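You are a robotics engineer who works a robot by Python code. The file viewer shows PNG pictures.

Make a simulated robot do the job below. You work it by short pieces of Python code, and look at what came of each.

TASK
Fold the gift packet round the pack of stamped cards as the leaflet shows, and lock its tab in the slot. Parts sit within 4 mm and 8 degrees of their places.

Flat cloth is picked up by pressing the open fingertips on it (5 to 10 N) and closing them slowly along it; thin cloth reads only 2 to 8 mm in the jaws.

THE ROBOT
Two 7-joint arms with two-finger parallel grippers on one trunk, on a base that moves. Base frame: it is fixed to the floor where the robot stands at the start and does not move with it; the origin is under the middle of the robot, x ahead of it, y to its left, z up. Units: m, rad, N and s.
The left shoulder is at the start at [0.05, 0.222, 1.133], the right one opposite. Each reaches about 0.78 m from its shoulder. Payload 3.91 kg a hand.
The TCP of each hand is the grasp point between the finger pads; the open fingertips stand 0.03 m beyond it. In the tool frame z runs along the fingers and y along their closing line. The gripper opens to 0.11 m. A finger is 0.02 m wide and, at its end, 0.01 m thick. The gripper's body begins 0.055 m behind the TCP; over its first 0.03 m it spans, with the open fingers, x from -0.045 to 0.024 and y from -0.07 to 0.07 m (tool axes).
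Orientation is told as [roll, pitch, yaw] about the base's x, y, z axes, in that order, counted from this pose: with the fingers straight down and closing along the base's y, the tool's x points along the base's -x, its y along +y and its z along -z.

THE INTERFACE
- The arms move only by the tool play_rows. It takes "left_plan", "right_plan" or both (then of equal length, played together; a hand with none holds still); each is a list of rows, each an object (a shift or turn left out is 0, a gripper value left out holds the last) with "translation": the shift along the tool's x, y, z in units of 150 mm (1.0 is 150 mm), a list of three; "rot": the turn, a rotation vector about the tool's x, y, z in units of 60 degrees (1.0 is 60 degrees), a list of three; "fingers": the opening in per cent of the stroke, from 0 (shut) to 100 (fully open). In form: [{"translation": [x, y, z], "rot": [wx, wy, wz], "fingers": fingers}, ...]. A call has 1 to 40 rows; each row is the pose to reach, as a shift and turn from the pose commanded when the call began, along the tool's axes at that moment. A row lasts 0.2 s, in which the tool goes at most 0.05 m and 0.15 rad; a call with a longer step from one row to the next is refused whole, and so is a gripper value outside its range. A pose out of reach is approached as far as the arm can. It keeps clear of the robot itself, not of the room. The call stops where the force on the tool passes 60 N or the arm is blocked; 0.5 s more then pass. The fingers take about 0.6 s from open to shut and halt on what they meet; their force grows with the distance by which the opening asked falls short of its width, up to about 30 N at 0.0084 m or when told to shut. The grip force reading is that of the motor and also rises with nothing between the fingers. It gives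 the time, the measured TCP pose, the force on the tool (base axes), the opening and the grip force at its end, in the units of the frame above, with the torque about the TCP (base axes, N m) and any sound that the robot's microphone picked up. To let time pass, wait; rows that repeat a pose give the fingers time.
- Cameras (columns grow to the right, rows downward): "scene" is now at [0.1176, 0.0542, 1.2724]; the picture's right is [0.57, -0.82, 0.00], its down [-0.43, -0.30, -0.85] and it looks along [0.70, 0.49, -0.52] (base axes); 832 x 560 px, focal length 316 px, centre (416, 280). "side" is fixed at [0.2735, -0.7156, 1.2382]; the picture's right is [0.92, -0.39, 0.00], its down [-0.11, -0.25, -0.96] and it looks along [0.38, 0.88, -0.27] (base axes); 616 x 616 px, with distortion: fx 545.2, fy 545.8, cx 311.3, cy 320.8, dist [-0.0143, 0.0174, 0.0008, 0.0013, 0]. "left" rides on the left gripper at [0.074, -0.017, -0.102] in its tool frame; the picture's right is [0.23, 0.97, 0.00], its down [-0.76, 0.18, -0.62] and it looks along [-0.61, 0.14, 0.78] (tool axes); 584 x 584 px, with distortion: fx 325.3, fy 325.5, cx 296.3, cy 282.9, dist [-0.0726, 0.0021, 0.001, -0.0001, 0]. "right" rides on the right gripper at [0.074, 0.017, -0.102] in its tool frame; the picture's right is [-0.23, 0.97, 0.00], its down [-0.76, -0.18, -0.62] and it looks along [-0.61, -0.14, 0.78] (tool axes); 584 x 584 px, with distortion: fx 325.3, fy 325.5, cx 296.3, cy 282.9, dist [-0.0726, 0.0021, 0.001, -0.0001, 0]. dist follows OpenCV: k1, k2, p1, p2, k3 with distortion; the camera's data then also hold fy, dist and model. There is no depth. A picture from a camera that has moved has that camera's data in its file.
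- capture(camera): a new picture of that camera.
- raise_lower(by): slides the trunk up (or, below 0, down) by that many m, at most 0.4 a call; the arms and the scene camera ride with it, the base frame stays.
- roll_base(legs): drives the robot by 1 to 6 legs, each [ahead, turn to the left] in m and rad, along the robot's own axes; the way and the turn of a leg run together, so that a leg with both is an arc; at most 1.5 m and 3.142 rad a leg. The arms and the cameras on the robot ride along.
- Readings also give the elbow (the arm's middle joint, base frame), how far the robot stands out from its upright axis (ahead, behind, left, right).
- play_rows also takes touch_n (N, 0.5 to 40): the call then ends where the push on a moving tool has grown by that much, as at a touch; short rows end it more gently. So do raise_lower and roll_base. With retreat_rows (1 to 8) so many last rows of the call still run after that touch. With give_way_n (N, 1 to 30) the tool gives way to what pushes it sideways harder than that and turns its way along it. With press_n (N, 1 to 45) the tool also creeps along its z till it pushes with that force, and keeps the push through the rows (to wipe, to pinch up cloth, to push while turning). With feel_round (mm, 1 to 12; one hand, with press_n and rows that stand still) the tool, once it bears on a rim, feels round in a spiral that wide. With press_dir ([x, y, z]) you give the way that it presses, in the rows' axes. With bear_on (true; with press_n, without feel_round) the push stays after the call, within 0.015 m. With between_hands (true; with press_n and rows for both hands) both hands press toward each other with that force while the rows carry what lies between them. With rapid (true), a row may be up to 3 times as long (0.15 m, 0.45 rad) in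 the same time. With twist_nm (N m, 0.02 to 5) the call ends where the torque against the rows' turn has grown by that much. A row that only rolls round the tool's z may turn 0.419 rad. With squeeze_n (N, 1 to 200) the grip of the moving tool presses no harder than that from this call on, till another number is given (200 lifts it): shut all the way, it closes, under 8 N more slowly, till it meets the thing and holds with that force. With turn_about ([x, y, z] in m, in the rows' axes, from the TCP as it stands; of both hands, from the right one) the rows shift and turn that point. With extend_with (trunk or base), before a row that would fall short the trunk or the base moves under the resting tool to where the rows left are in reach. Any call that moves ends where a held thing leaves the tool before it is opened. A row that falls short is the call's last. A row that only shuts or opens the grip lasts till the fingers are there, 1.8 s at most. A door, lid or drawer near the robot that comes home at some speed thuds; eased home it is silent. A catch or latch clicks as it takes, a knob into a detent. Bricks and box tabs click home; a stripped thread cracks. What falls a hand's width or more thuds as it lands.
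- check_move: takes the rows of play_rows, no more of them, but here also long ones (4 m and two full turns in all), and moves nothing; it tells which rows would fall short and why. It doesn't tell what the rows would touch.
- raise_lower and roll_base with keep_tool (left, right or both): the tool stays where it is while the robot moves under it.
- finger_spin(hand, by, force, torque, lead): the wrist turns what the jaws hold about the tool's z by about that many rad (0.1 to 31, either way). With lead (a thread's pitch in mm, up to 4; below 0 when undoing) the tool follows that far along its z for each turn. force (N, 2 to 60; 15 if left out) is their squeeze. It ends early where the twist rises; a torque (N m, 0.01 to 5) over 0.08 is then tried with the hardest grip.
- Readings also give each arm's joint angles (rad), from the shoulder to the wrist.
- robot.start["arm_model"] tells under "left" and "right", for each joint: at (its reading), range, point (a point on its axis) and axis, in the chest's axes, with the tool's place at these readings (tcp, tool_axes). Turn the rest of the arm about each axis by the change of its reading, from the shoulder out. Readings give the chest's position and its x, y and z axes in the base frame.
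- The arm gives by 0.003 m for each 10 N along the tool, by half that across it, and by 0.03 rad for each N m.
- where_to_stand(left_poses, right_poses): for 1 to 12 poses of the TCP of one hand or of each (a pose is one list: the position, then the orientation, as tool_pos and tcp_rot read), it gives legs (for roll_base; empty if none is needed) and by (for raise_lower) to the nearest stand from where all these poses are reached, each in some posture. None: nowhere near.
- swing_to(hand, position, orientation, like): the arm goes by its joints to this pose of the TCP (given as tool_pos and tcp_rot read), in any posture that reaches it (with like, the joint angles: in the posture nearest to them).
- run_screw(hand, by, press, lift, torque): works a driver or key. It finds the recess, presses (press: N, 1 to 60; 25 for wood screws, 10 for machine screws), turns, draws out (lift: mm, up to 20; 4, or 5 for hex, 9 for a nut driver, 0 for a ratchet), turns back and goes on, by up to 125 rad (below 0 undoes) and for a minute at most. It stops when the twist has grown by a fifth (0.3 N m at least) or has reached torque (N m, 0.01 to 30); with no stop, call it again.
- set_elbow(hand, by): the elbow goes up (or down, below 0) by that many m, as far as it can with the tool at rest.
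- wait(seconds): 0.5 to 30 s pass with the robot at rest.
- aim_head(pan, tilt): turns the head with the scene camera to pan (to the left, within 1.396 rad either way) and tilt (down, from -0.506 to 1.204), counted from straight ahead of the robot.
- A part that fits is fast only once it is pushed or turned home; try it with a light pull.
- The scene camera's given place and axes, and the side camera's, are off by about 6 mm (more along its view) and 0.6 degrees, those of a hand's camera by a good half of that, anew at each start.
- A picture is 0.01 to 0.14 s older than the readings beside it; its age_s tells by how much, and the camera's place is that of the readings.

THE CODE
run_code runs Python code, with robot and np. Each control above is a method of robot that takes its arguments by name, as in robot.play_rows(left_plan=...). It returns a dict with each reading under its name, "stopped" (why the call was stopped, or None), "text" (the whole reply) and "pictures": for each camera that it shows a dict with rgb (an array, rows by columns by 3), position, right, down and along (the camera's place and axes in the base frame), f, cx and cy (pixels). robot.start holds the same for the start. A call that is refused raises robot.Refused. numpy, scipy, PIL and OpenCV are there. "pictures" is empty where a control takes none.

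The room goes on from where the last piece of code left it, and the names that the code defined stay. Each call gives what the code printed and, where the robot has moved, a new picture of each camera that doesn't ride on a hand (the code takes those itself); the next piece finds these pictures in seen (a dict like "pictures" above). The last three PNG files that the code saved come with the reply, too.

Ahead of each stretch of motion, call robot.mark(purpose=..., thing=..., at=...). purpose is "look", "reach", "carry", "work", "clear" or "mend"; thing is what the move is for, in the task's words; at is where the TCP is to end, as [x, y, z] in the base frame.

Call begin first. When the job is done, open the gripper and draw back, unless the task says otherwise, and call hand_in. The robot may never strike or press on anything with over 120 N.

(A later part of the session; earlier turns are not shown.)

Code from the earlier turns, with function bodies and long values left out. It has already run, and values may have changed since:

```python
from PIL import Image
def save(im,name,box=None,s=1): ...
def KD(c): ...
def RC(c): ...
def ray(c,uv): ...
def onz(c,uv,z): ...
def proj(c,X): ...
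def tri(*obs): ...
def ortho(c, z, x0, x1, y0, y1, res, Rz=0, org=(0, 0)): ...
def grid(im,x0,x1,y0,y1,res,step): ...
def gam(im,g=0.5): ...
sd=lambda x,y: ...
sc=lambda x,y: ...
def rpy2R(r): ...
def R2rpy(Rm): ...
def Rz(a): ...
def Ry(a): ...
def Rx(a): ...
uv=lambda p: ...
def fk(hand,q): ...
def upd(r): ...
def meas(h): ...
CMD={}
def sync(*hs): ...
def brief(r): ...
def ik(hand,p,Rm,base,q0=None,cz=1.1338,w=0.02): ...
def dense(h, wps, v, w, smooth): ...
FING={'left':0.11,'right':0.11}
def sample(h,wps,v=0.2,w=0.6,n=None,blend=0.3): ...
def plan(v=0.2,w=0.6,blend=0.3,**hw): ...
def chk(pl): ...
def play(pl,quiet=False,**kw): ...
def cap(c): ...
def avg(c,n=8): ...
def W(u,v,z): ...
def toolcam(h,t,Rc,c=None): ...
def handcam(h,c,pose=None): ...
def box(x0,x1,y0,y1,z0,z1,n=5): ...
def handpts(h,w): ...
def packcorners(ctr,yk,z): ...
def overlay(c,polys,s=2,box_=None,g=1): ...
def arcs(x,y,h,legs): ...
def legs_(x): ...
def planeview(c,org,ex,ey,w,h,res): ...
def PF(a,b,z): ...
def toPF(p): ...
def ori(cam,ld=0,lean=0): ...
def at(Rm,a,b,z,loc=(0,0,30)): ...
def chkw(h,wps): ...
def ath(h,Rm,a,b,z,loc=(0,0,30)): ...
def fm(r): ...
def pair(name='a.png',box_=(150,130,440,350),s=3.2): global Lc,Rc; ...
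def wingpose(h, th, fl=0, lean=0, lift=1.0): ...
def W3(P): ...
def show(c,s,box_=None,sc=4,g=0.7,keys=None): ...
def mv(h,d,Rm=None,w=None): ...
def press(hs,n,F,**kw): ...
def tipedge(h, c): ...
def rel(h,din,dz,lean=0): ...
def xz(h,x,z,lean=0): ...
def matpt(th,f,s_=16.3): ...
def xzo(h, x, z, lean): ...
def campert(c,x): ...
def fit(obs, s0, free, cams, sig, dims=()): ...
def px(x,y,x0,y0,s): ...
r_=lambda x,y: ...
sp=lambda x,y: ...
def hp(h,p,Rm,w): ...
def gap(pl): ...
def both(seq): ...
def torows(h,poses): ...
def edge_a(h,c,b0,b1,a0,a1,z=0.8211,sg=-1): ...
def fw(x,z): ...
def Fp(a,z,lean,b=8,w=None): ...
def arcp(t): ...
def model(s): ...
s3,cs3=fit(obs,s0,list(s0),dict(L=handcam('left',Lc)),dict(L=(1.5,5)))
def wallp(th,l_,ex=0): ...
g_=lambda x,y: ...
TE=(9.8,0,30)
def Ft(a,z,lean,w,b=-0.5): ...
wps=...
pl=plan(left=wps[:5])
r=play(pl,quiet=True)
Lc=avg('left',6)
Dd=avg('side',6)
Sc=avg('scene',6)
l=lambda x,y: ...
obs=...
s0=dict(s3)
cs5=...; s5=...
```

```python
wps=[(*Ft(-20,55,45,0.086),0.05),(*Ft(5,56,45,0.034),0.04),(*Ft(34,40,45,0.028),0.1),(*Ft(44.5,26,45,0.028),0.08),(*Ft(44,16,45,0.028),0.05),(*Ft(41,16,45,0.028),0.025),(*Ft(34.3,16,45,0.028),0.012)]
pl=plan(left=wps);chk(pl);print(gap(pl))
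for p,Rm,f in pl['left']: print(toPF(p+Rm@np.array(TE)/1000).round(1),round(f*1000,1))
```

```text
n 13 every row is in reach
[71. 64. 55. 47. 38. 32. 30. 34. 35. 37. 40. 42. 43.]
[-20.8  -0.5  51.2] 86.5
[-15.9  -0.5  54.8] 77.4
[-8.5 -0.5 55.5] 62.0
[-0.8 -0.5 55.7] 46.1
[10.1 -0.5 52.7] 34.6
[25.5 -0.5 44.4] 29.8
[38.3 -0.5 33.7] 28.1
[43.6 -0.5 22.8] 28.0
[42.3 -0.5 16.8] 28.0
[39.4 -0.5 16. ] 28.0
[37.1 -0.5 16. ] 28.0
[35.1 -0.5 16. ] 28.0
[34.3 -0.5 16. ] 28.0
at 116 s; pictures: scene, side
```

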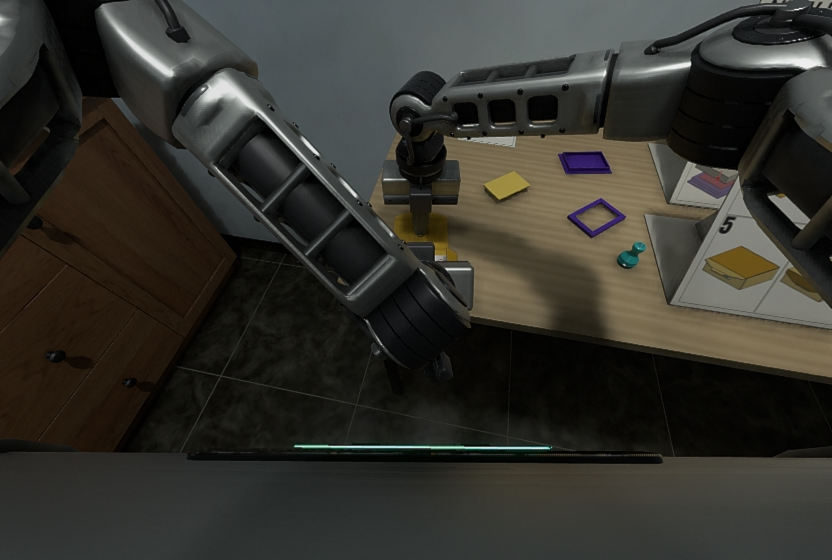

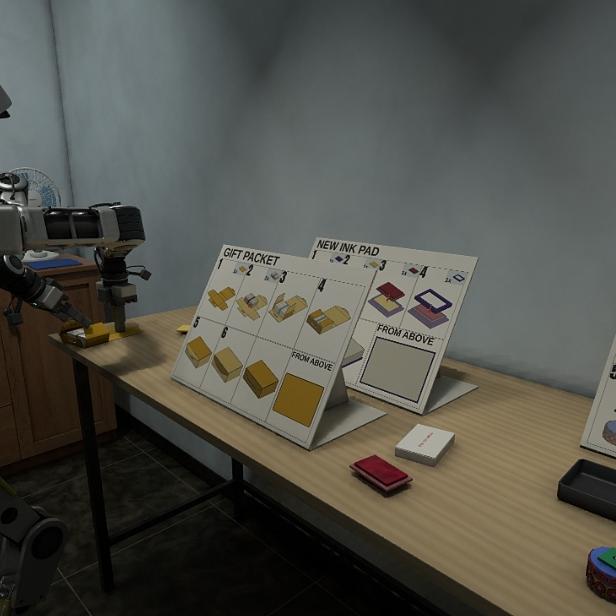

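```python
robot.mark(purpose='mend',thing='pack of stamped cards',at=[float(x) for x in wps[-1][0]])
r=play(pl,quiet=True);fm(r)
Lc=avg('left',6);Dd=avg('side',6)
save(gam(Lc['rgb'],.7),'a.png',(60,0,560,380),3)
save(gam(Dd['rgb'],.7),'c.png',(40,290,160,360),10)
```

```text
left tip [41.2  0.9 22.6] F [ 0.63 -0.5   0.5 ] M [ 0.029 -0.029  0.   ] w 0.0283 g 0.4 q7 -0.846
right tip [103.2   1.    1.5] F [3.19 0.06 9.4 ] M [-0.    -0.058 -0.04 ] w 0.0 g 0.0 q7 1.136
t 119.2 []
at 119 s; pictures: scene, side, a.png, c.png
```

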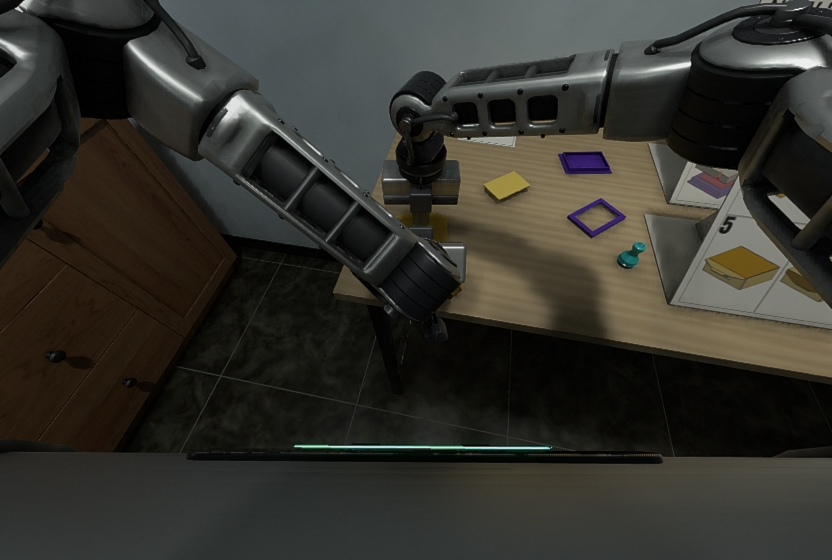

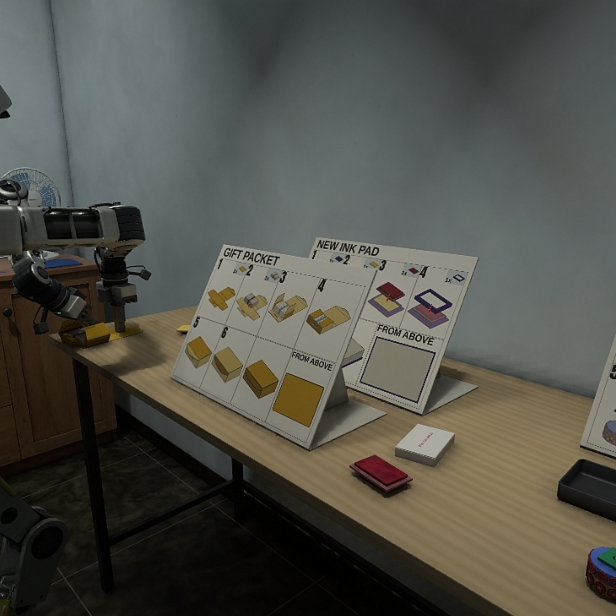

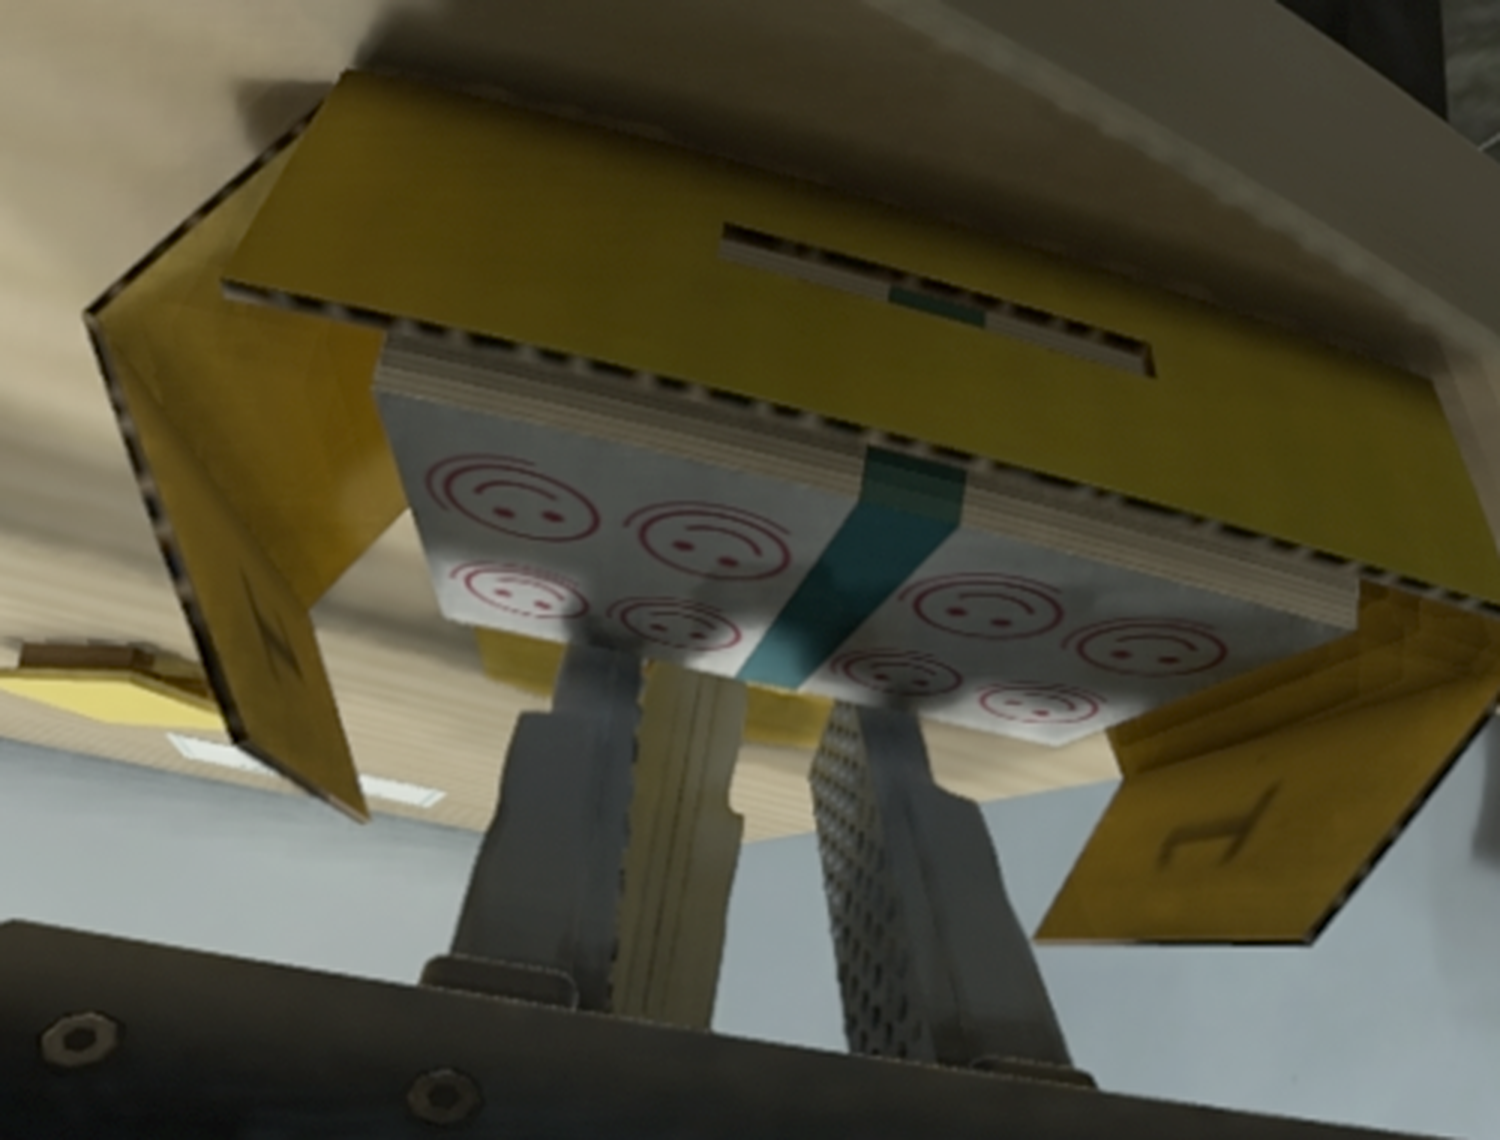

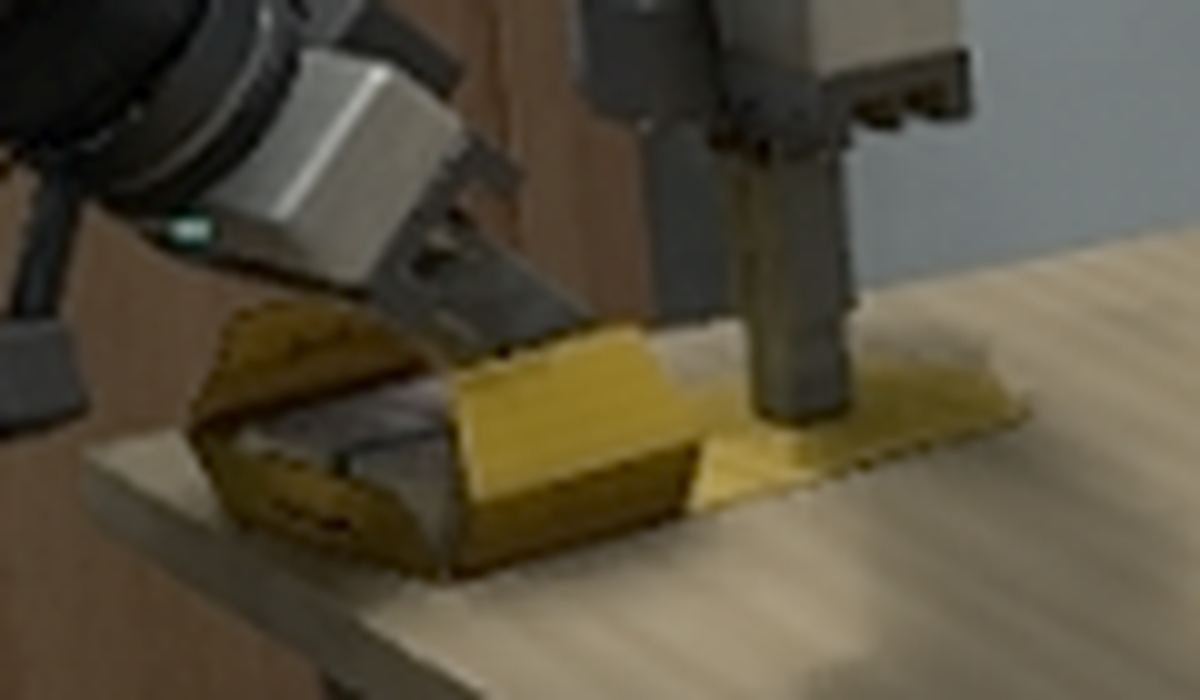

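```python
l=lambda x,y:px(x,y,60,0,3)
obs=[('L','front',0,l(346,70)),('L','front',1,l(222,288)),('L','front',3,l(1431,380)),('L','wR',1,l(90,317)),('L','wR',2,l(306,612)),('L','wL',2,l(1124,778)),('L','fR',1,l(240,742)),('L','fR',2,l(367,822)),('L','fL',1,l(1309,943)),('L','fL',2,l(1036,940)),
('L','pack',0,l(373,390)),('L','pack',1,l(445,618)),('L','pack',2,l(1058,745)),('L','pack',3,l(1357,629)),('L','slot',0,l(724,226)),('L','slot',1,l(720,257)),('L','slot',2,l(1155,378)),('L','slot',3,l(1149,344))]
s0=dict(s5);s0.update(pa=1)
s6,cs6=fit(obs,s0,['wL','wR','fL','fR','front','pa','pb','prot','pz','a','b','rot'],dict(L=handcam('left',Lc)),dict(L=(1.,5)))
Image.fromarray(show(cs6['L'],s6,(60,0,584,380),3)).save('a.png')
```

```text
{'wL': np.float64(63.1), 'wR': np.float64(60.1), 'fL': np.float64(54.8), 'fR': np.float64(58.4), 'front': np.float64(71.6), 'a': np.float64(0.2), 'b': np.float64(0.4), 'rot': np.float64(0.0), 'pa': np.float64(0.1), 'pb': np.float64(2.3), 'prot': np.float64(-0.4), 'pz': np.float64(23.1)} {} rms px 0.74 {'L': array([ 0. , -0. , -0.6, 10.4,  2.1, -0. ])}
at 119 s; pictures: a.png
```

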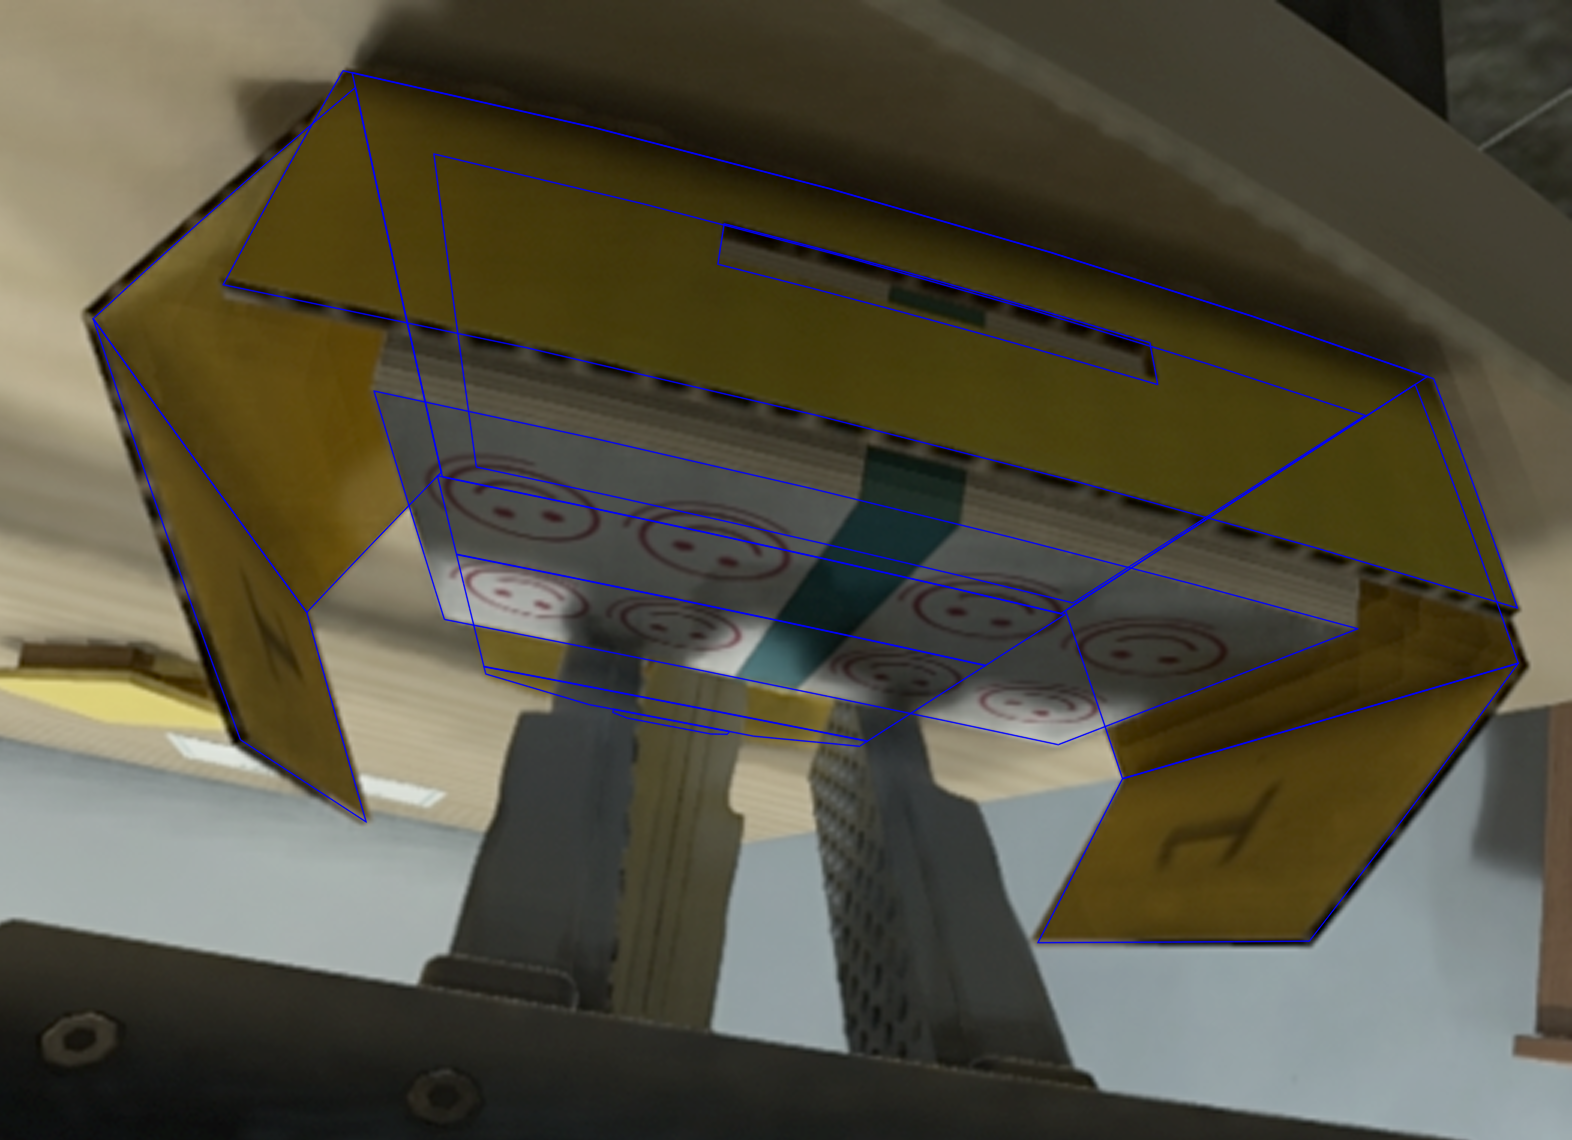

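```python
wps=[(*Ft(35.5,22,45,0.028,0),0.04),(*Ft(30,34,45,0.028,0),0.09),(*Ft(8,57,45,0.036,0),0.11),(*Ft(-19,58,45,0.104,0),0.05),(*Ft(-22,51,45,0.106,0),0.03)]
pl=plan(left=wps);chk(pl);print(gap(pl))
for p,Rm,f in pl['left']: print(toPF(p+Rm@np.array(TE)/1000).round(1),round(f*1000,1))
robot.mark(purpose='reach',thing='top flaps of the gift packet',at=[float(x) for x in wps[-1][0]])
r=play(pl,quiet=True);fm(r)
Lc=avg('left',6);Dd=avg('side',6)
save(gam(Lc['rgb'],.7),'a.png',(90,60,510,380),3.5)
save(gam(Dd['rgb'],.7),'c.png',(40,290,160,360),10)
```

```text
n 9 every row is in reach
[42. 38. 36. 39. 48. 60. 70. 74. 75.]
[34.6 -0.3 18.6] 28.0
[31.7 -0.  28.3] 28.3
[21.4 -0.  42.8] 31.2
[ 8.5 -0.  54.1] 40.8
[-1.8 -0.  57.4] 60.7
[-11.1  -0.   57.7] 84.2
[-18.3   0.   56.3] 100.9
[-21.3   0.   52.7] 105.5
[-22.   0.  51.] 106.0
left tip [-14.7   0.6  57.7] F [-0.29 -0.87  0.3 ] M [ 0.029 -0.029  0.02 ] w 0.1055 g 0.0 q7 -0.754
right tip [103.2   1.    1.5] F [4.27 0.11 8.9 ] M [ 0.002 -0.036 -0.03 ] w 0.0 g 0.1 q7 1.134
t 121.2 []
at 121 s; pictures: scene, side, a.png, c.png
```

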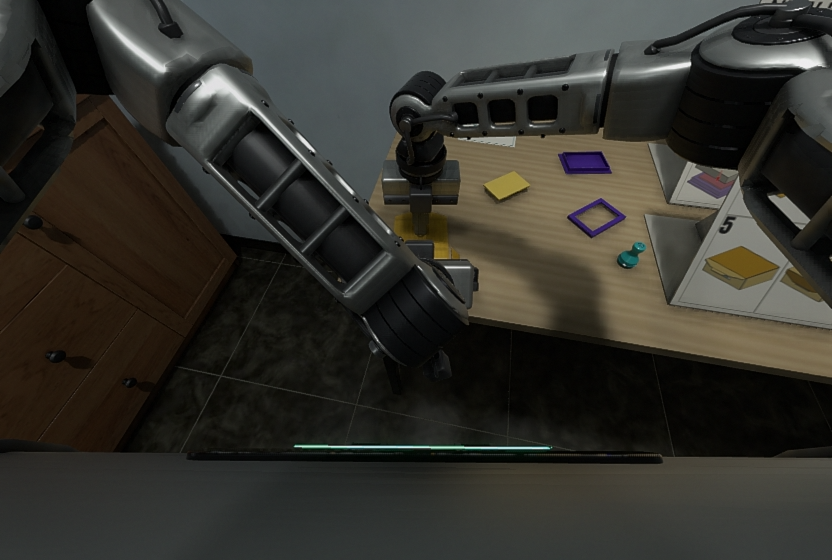

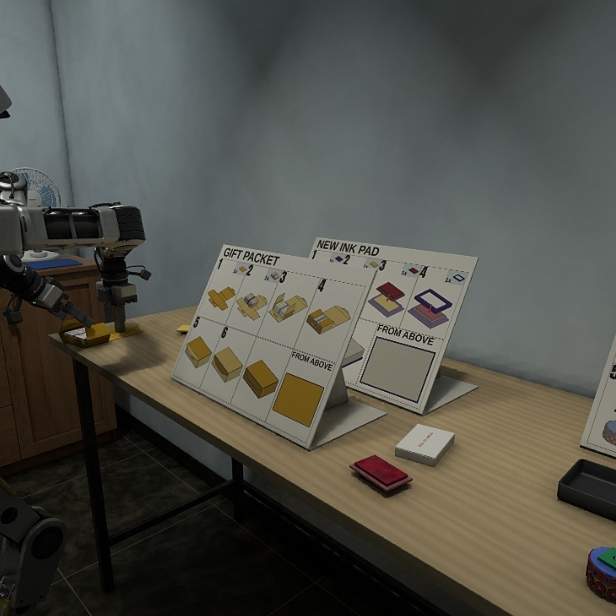

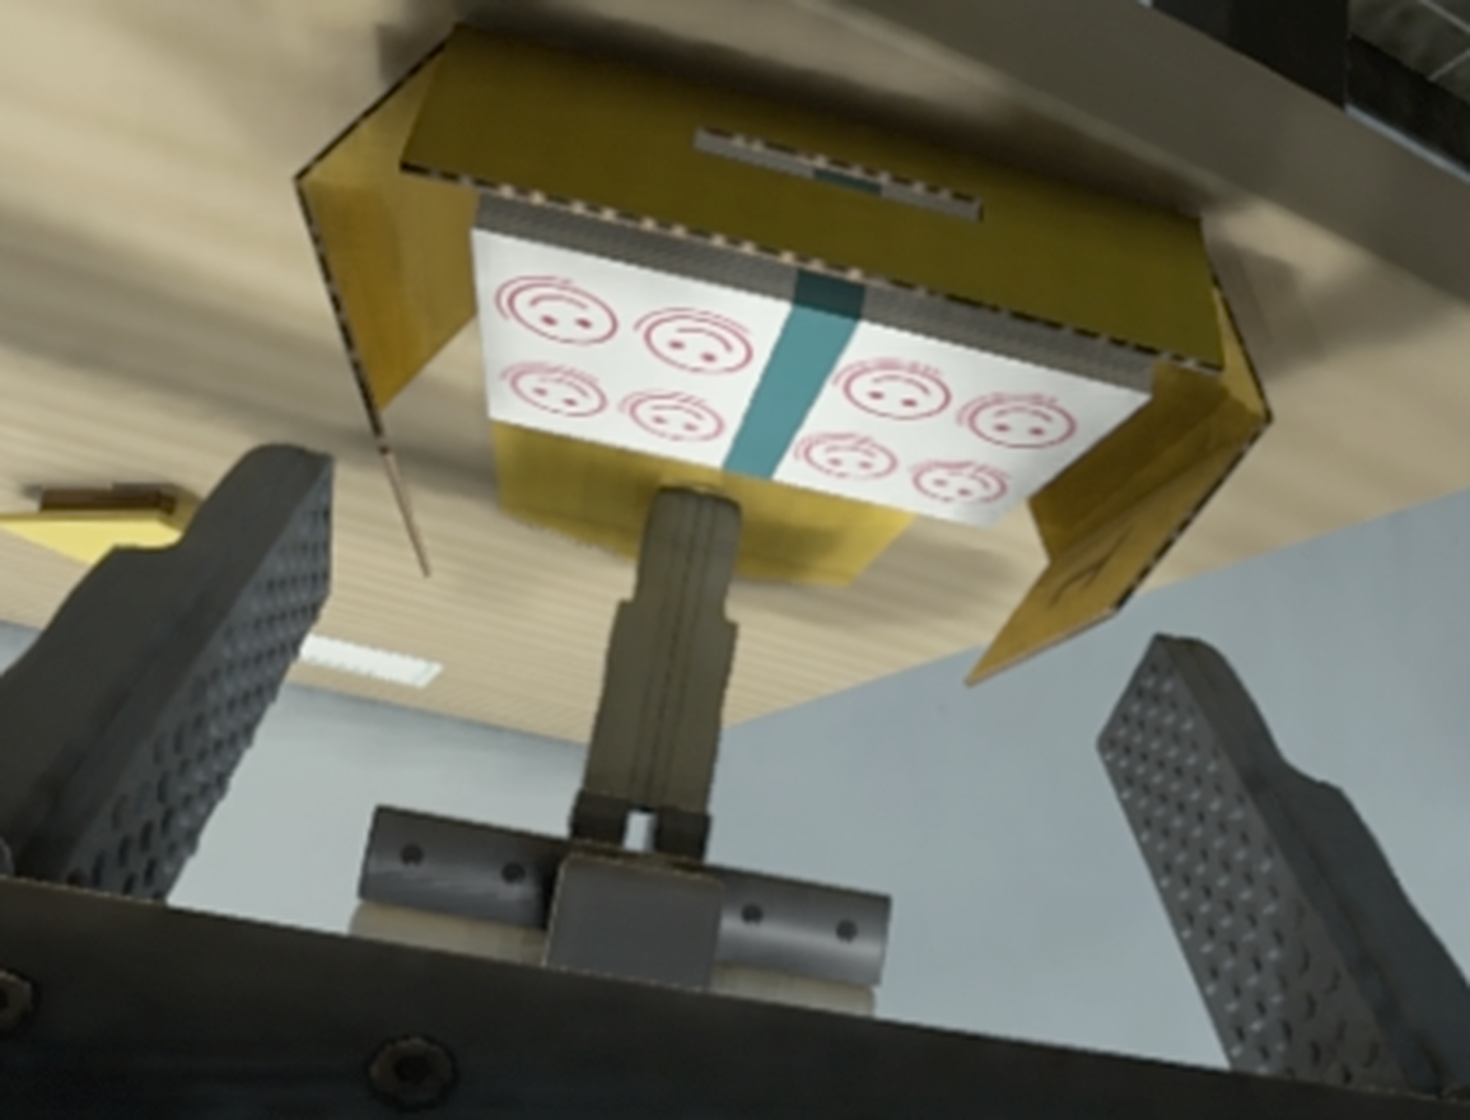

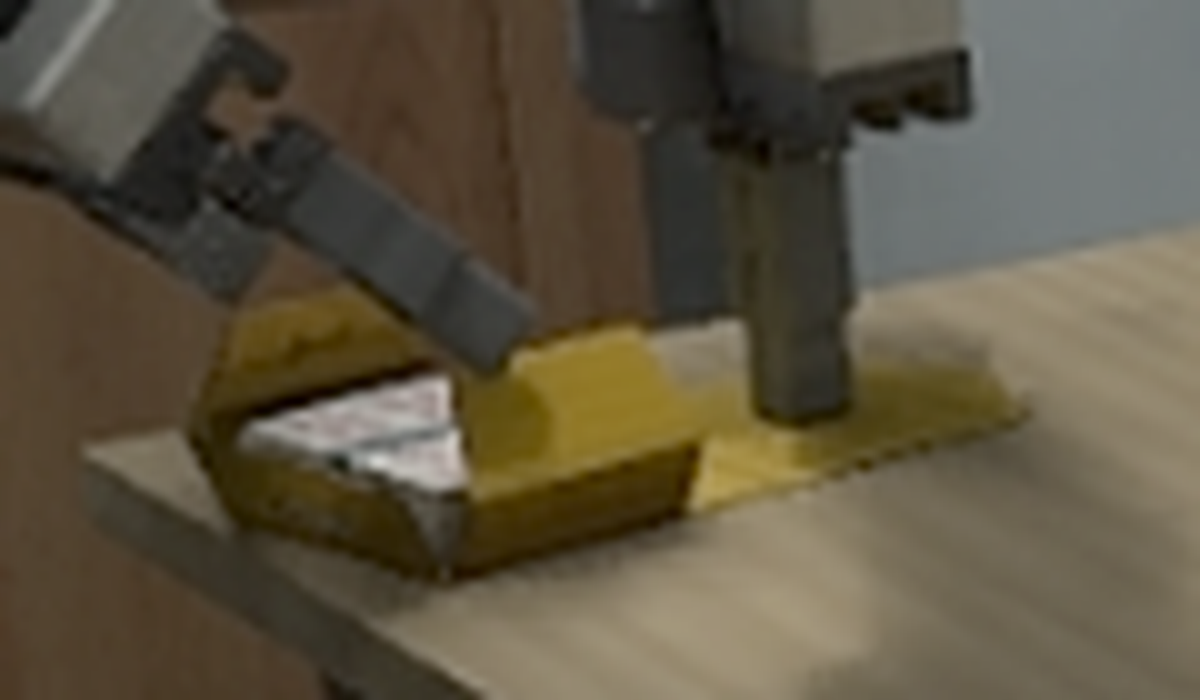

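```python
l=lambda x,y:px(x,y,90,60,3.5)
obs=[('L','front',0,l(456,26)),('L','front',1,l(402,166)),('L','front',2,l(1224,372)),('L','front',3,l(1200,219)),('L','wR',1,l(298,179)),('L','wL',1,l(1270,419)),('L','fR',1,l(386,452)),('L','fR',2,l(428,576)),('L','fL',1,l(1114,610)),('L','fL',2,l(967,684)),
('L','pack',0,l(472,228)),('L','pack',1,l(489,418)),('L','pack',2,l(993,526)),('L','pack',3,l(1149,396)),('L','lip',4,l(846,583))]
s7,cs7=fit(obs,s6,['wL','wR','fL','fR','front','pa','pb','prot','pz','a','b','rot'],dict(L=handcam('left',Lc)),dict(L=(1.,5)))
```

```text
{'wL': np.float64(61.1), 'wR': np.float64(59.8), 'fL': np.float64(57.9), 'fR': np.float64(59.0), 'front': np.float64(72.0), 'a': np.float64(-0.9), 'b': np.float64(-0.1), 'rot': np.float64(-0.1), 'pa': np.float64(0.1), 'pb': np.float64(2.3), 'prot': np.float64(0.2), 'pz': np.float64(22.4)} {} rms px 0.46 {'L': array([ 0. ,  0. ,  1.2,  0.4,  7.5, -0. ])}
at 121 s; pictures: none, as the robot has not moved
```

```python
rows_=[(49.5,98),(48.2,89),(47,79),(45.2,69),(42.5,60),(39,52),(35,46),(31,42),(28,38.5),(26.2,38.5),(25.5,38.5)]
pl={'left':[Ft(-22.5,z_,45,w_/1000,0) for z_,w_ in rows_]}
robot.mark(purpose='work',thing='top flaps of the gift packet',at=[float(x) for x in pl['left'][-1][0]])
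r=play(pl,quiet=True);fm(r)
Lc=avg('left',6);Dd=avg('side',6)
save(gam(Lc['rgb'],.7),'a.png',(90,60,510,380),3.5)
save(gam(Dd['rgb'],.7),'c.png',(40,290,160,360),10)
```

```text
left tip [-16.5   1.1  32.2] F [ 0.82 -0.38  3.5 ] M [-0.004 -0.045 -0.02 ] w 0.0405 g 0.0 q7 -0.719
right tip [103.1   0.9   1.4] F [2.92 0.58 8.6 ] M [ 0.02  -0.082  0.   ] w 0.0 g 0.0 q7 1.134
t 124.1 []
at 124 s; pictures: scene, side, a.png, c.png
```

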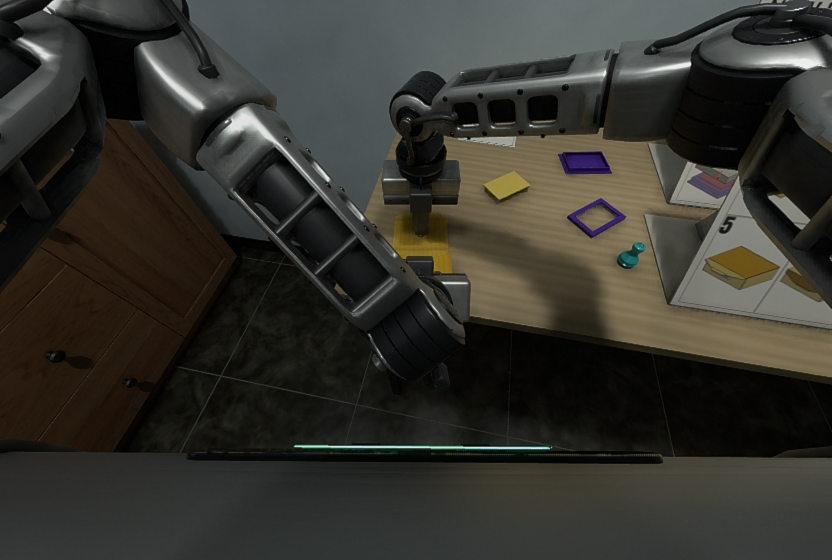

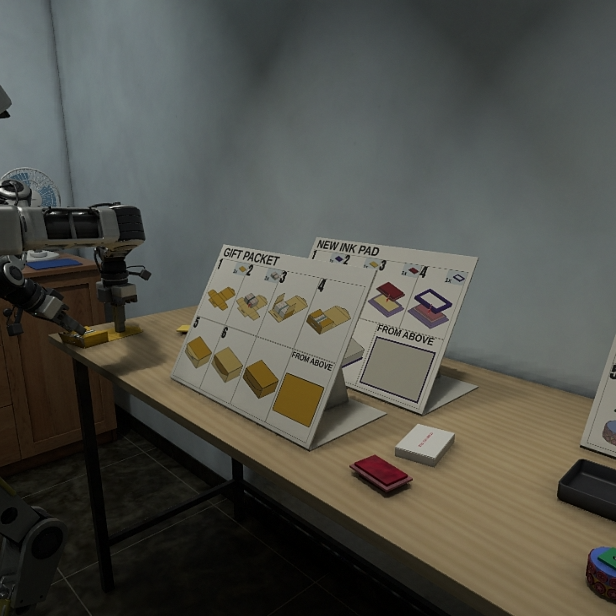

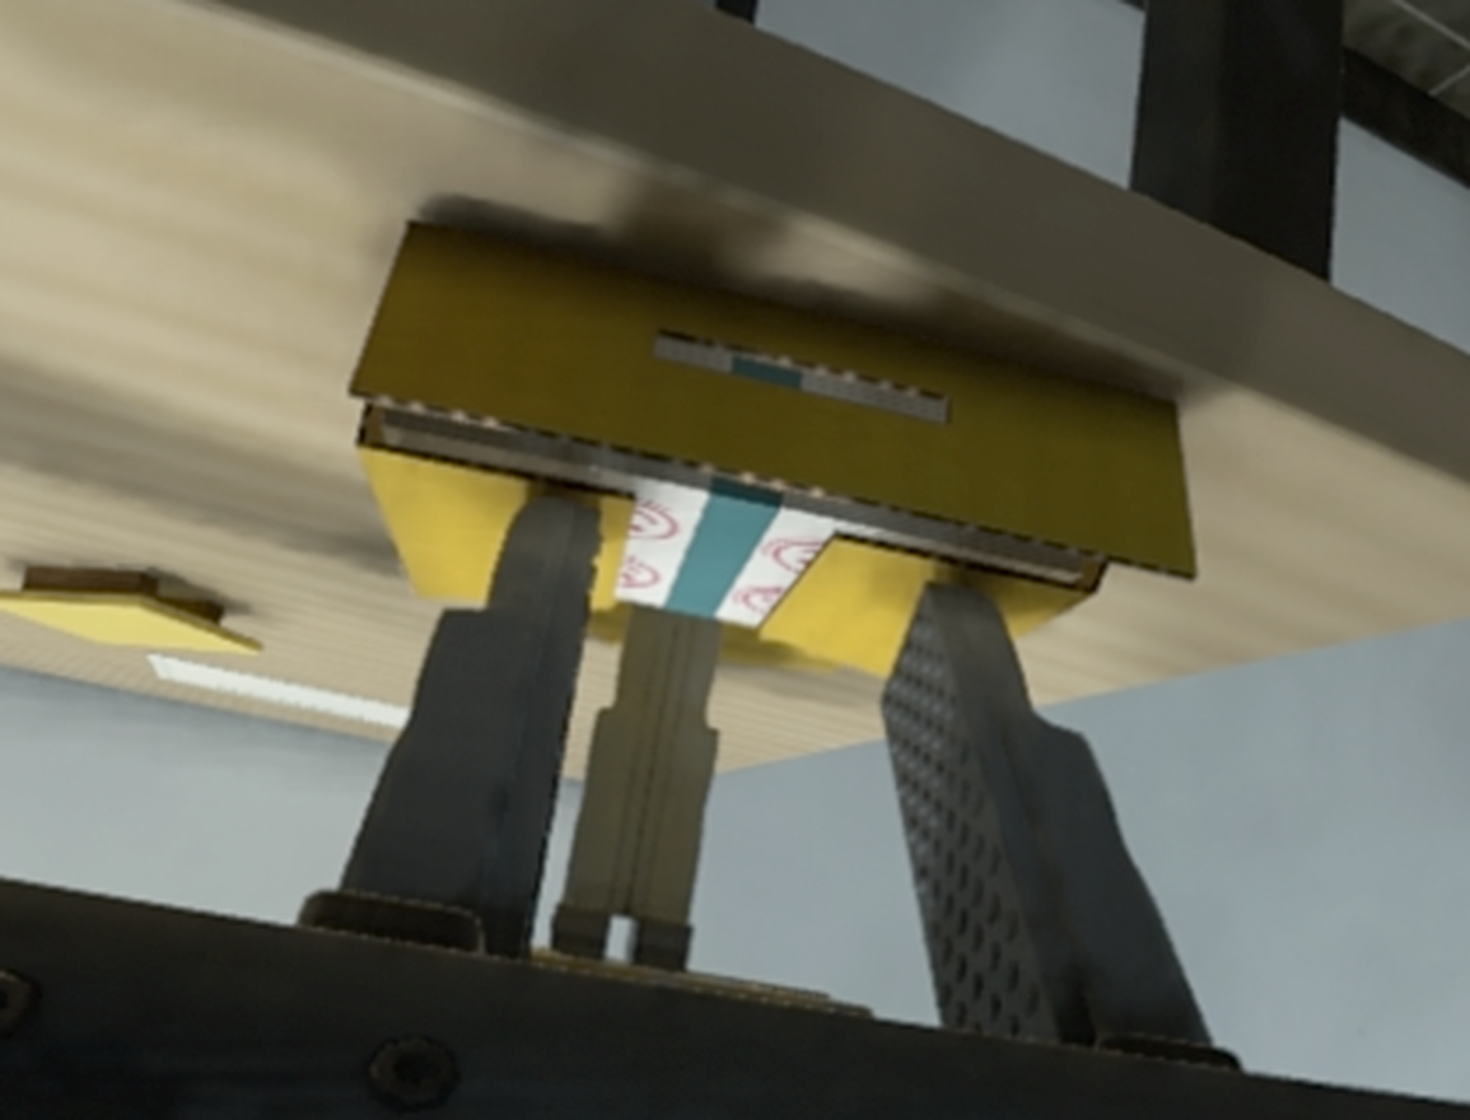

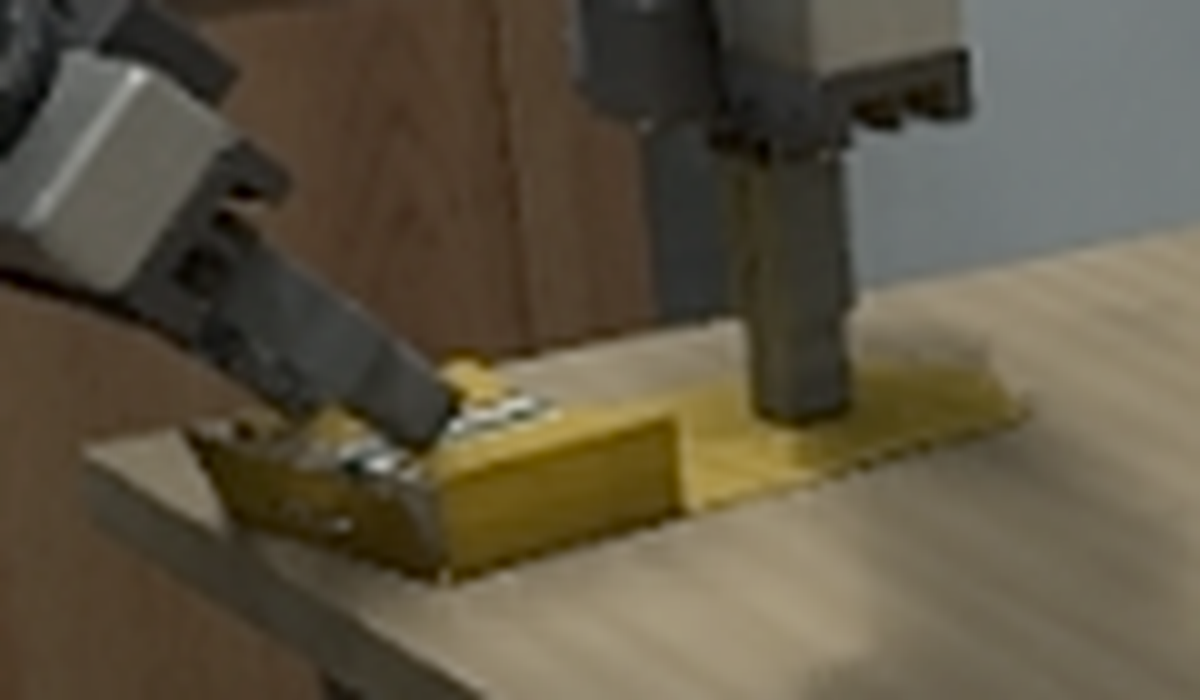

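```python
pre=CMD['left'];pd=(pre[1].T@np.array([0,0,-1.])).tolist()
robot.mark(purpose='work',thing='hold the gift packet down by its top flaps',at=[float(x) for x in pre[0]])
r=play({'left':[(pre[0],pre[1],FING['left'])]*3},quiet=True,press_n=8,press_dir=pd,bear_on=True);CMD['left']=pre;fm(r)
print('B cmd',toPF(CMD['right'][0]+CMD['right'][1][:,2]*.03))
wps=[(*mv('right',(2.2,0,2.5)),0.012),(*mv('right',(4,0,9)),0.04),(*mv('right',(35,0,14)),0.12),(*mv('right',(68,-0.3,9)),0.1)]
pl=plan(right=wps);chk(pl)
robot.mark(purpose='reach',thing='tab of the gift packet',at=[float(x) for x in wps[-1][0]])
r=play(pl,quiet=True);fm(r)
Rc=avg('right',8);Lc=avg('left',6)
save(gam(Rc['rgb'],.7),'b.png',(150,140,440,370),5)
save(gam(Lc['rgb'],.7),'a.png',(90,60,510,380),3.5)
```

```text
left tip [-16.4   1.5  31.8] F [-0.36  0.37  5.76] M [ 0.151 -0.138  0.04 ] w 0.0387 g 0.4 q7 -0.714
right tip [103.1   0.9   1.4] F [3.09 1.2  9.05] M [-0.077 -0.012  0.04 ] w 0.0 g 0.1 q7 1.134
t 124.8 []
B cmd [101.9129  -1.1342   1.    ]
n 7 every row is in reach
left tip [-15.9   1.2  32.9] F [0.69 0.75 7.5 ] M [ 0.135 -0.105  0.03 ] w 0.0385 g 0.5 q7 -0.714
right tip [169.1   0.3   4.5] F [ 1.23 -0.28 -0.3 ] M [-0.009  0.005 -0.04 ] w 0.0 g 0.0 q7 0.819
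t 127.4 []
at 127 s; pictures: scene, side, b.png, a.png
```

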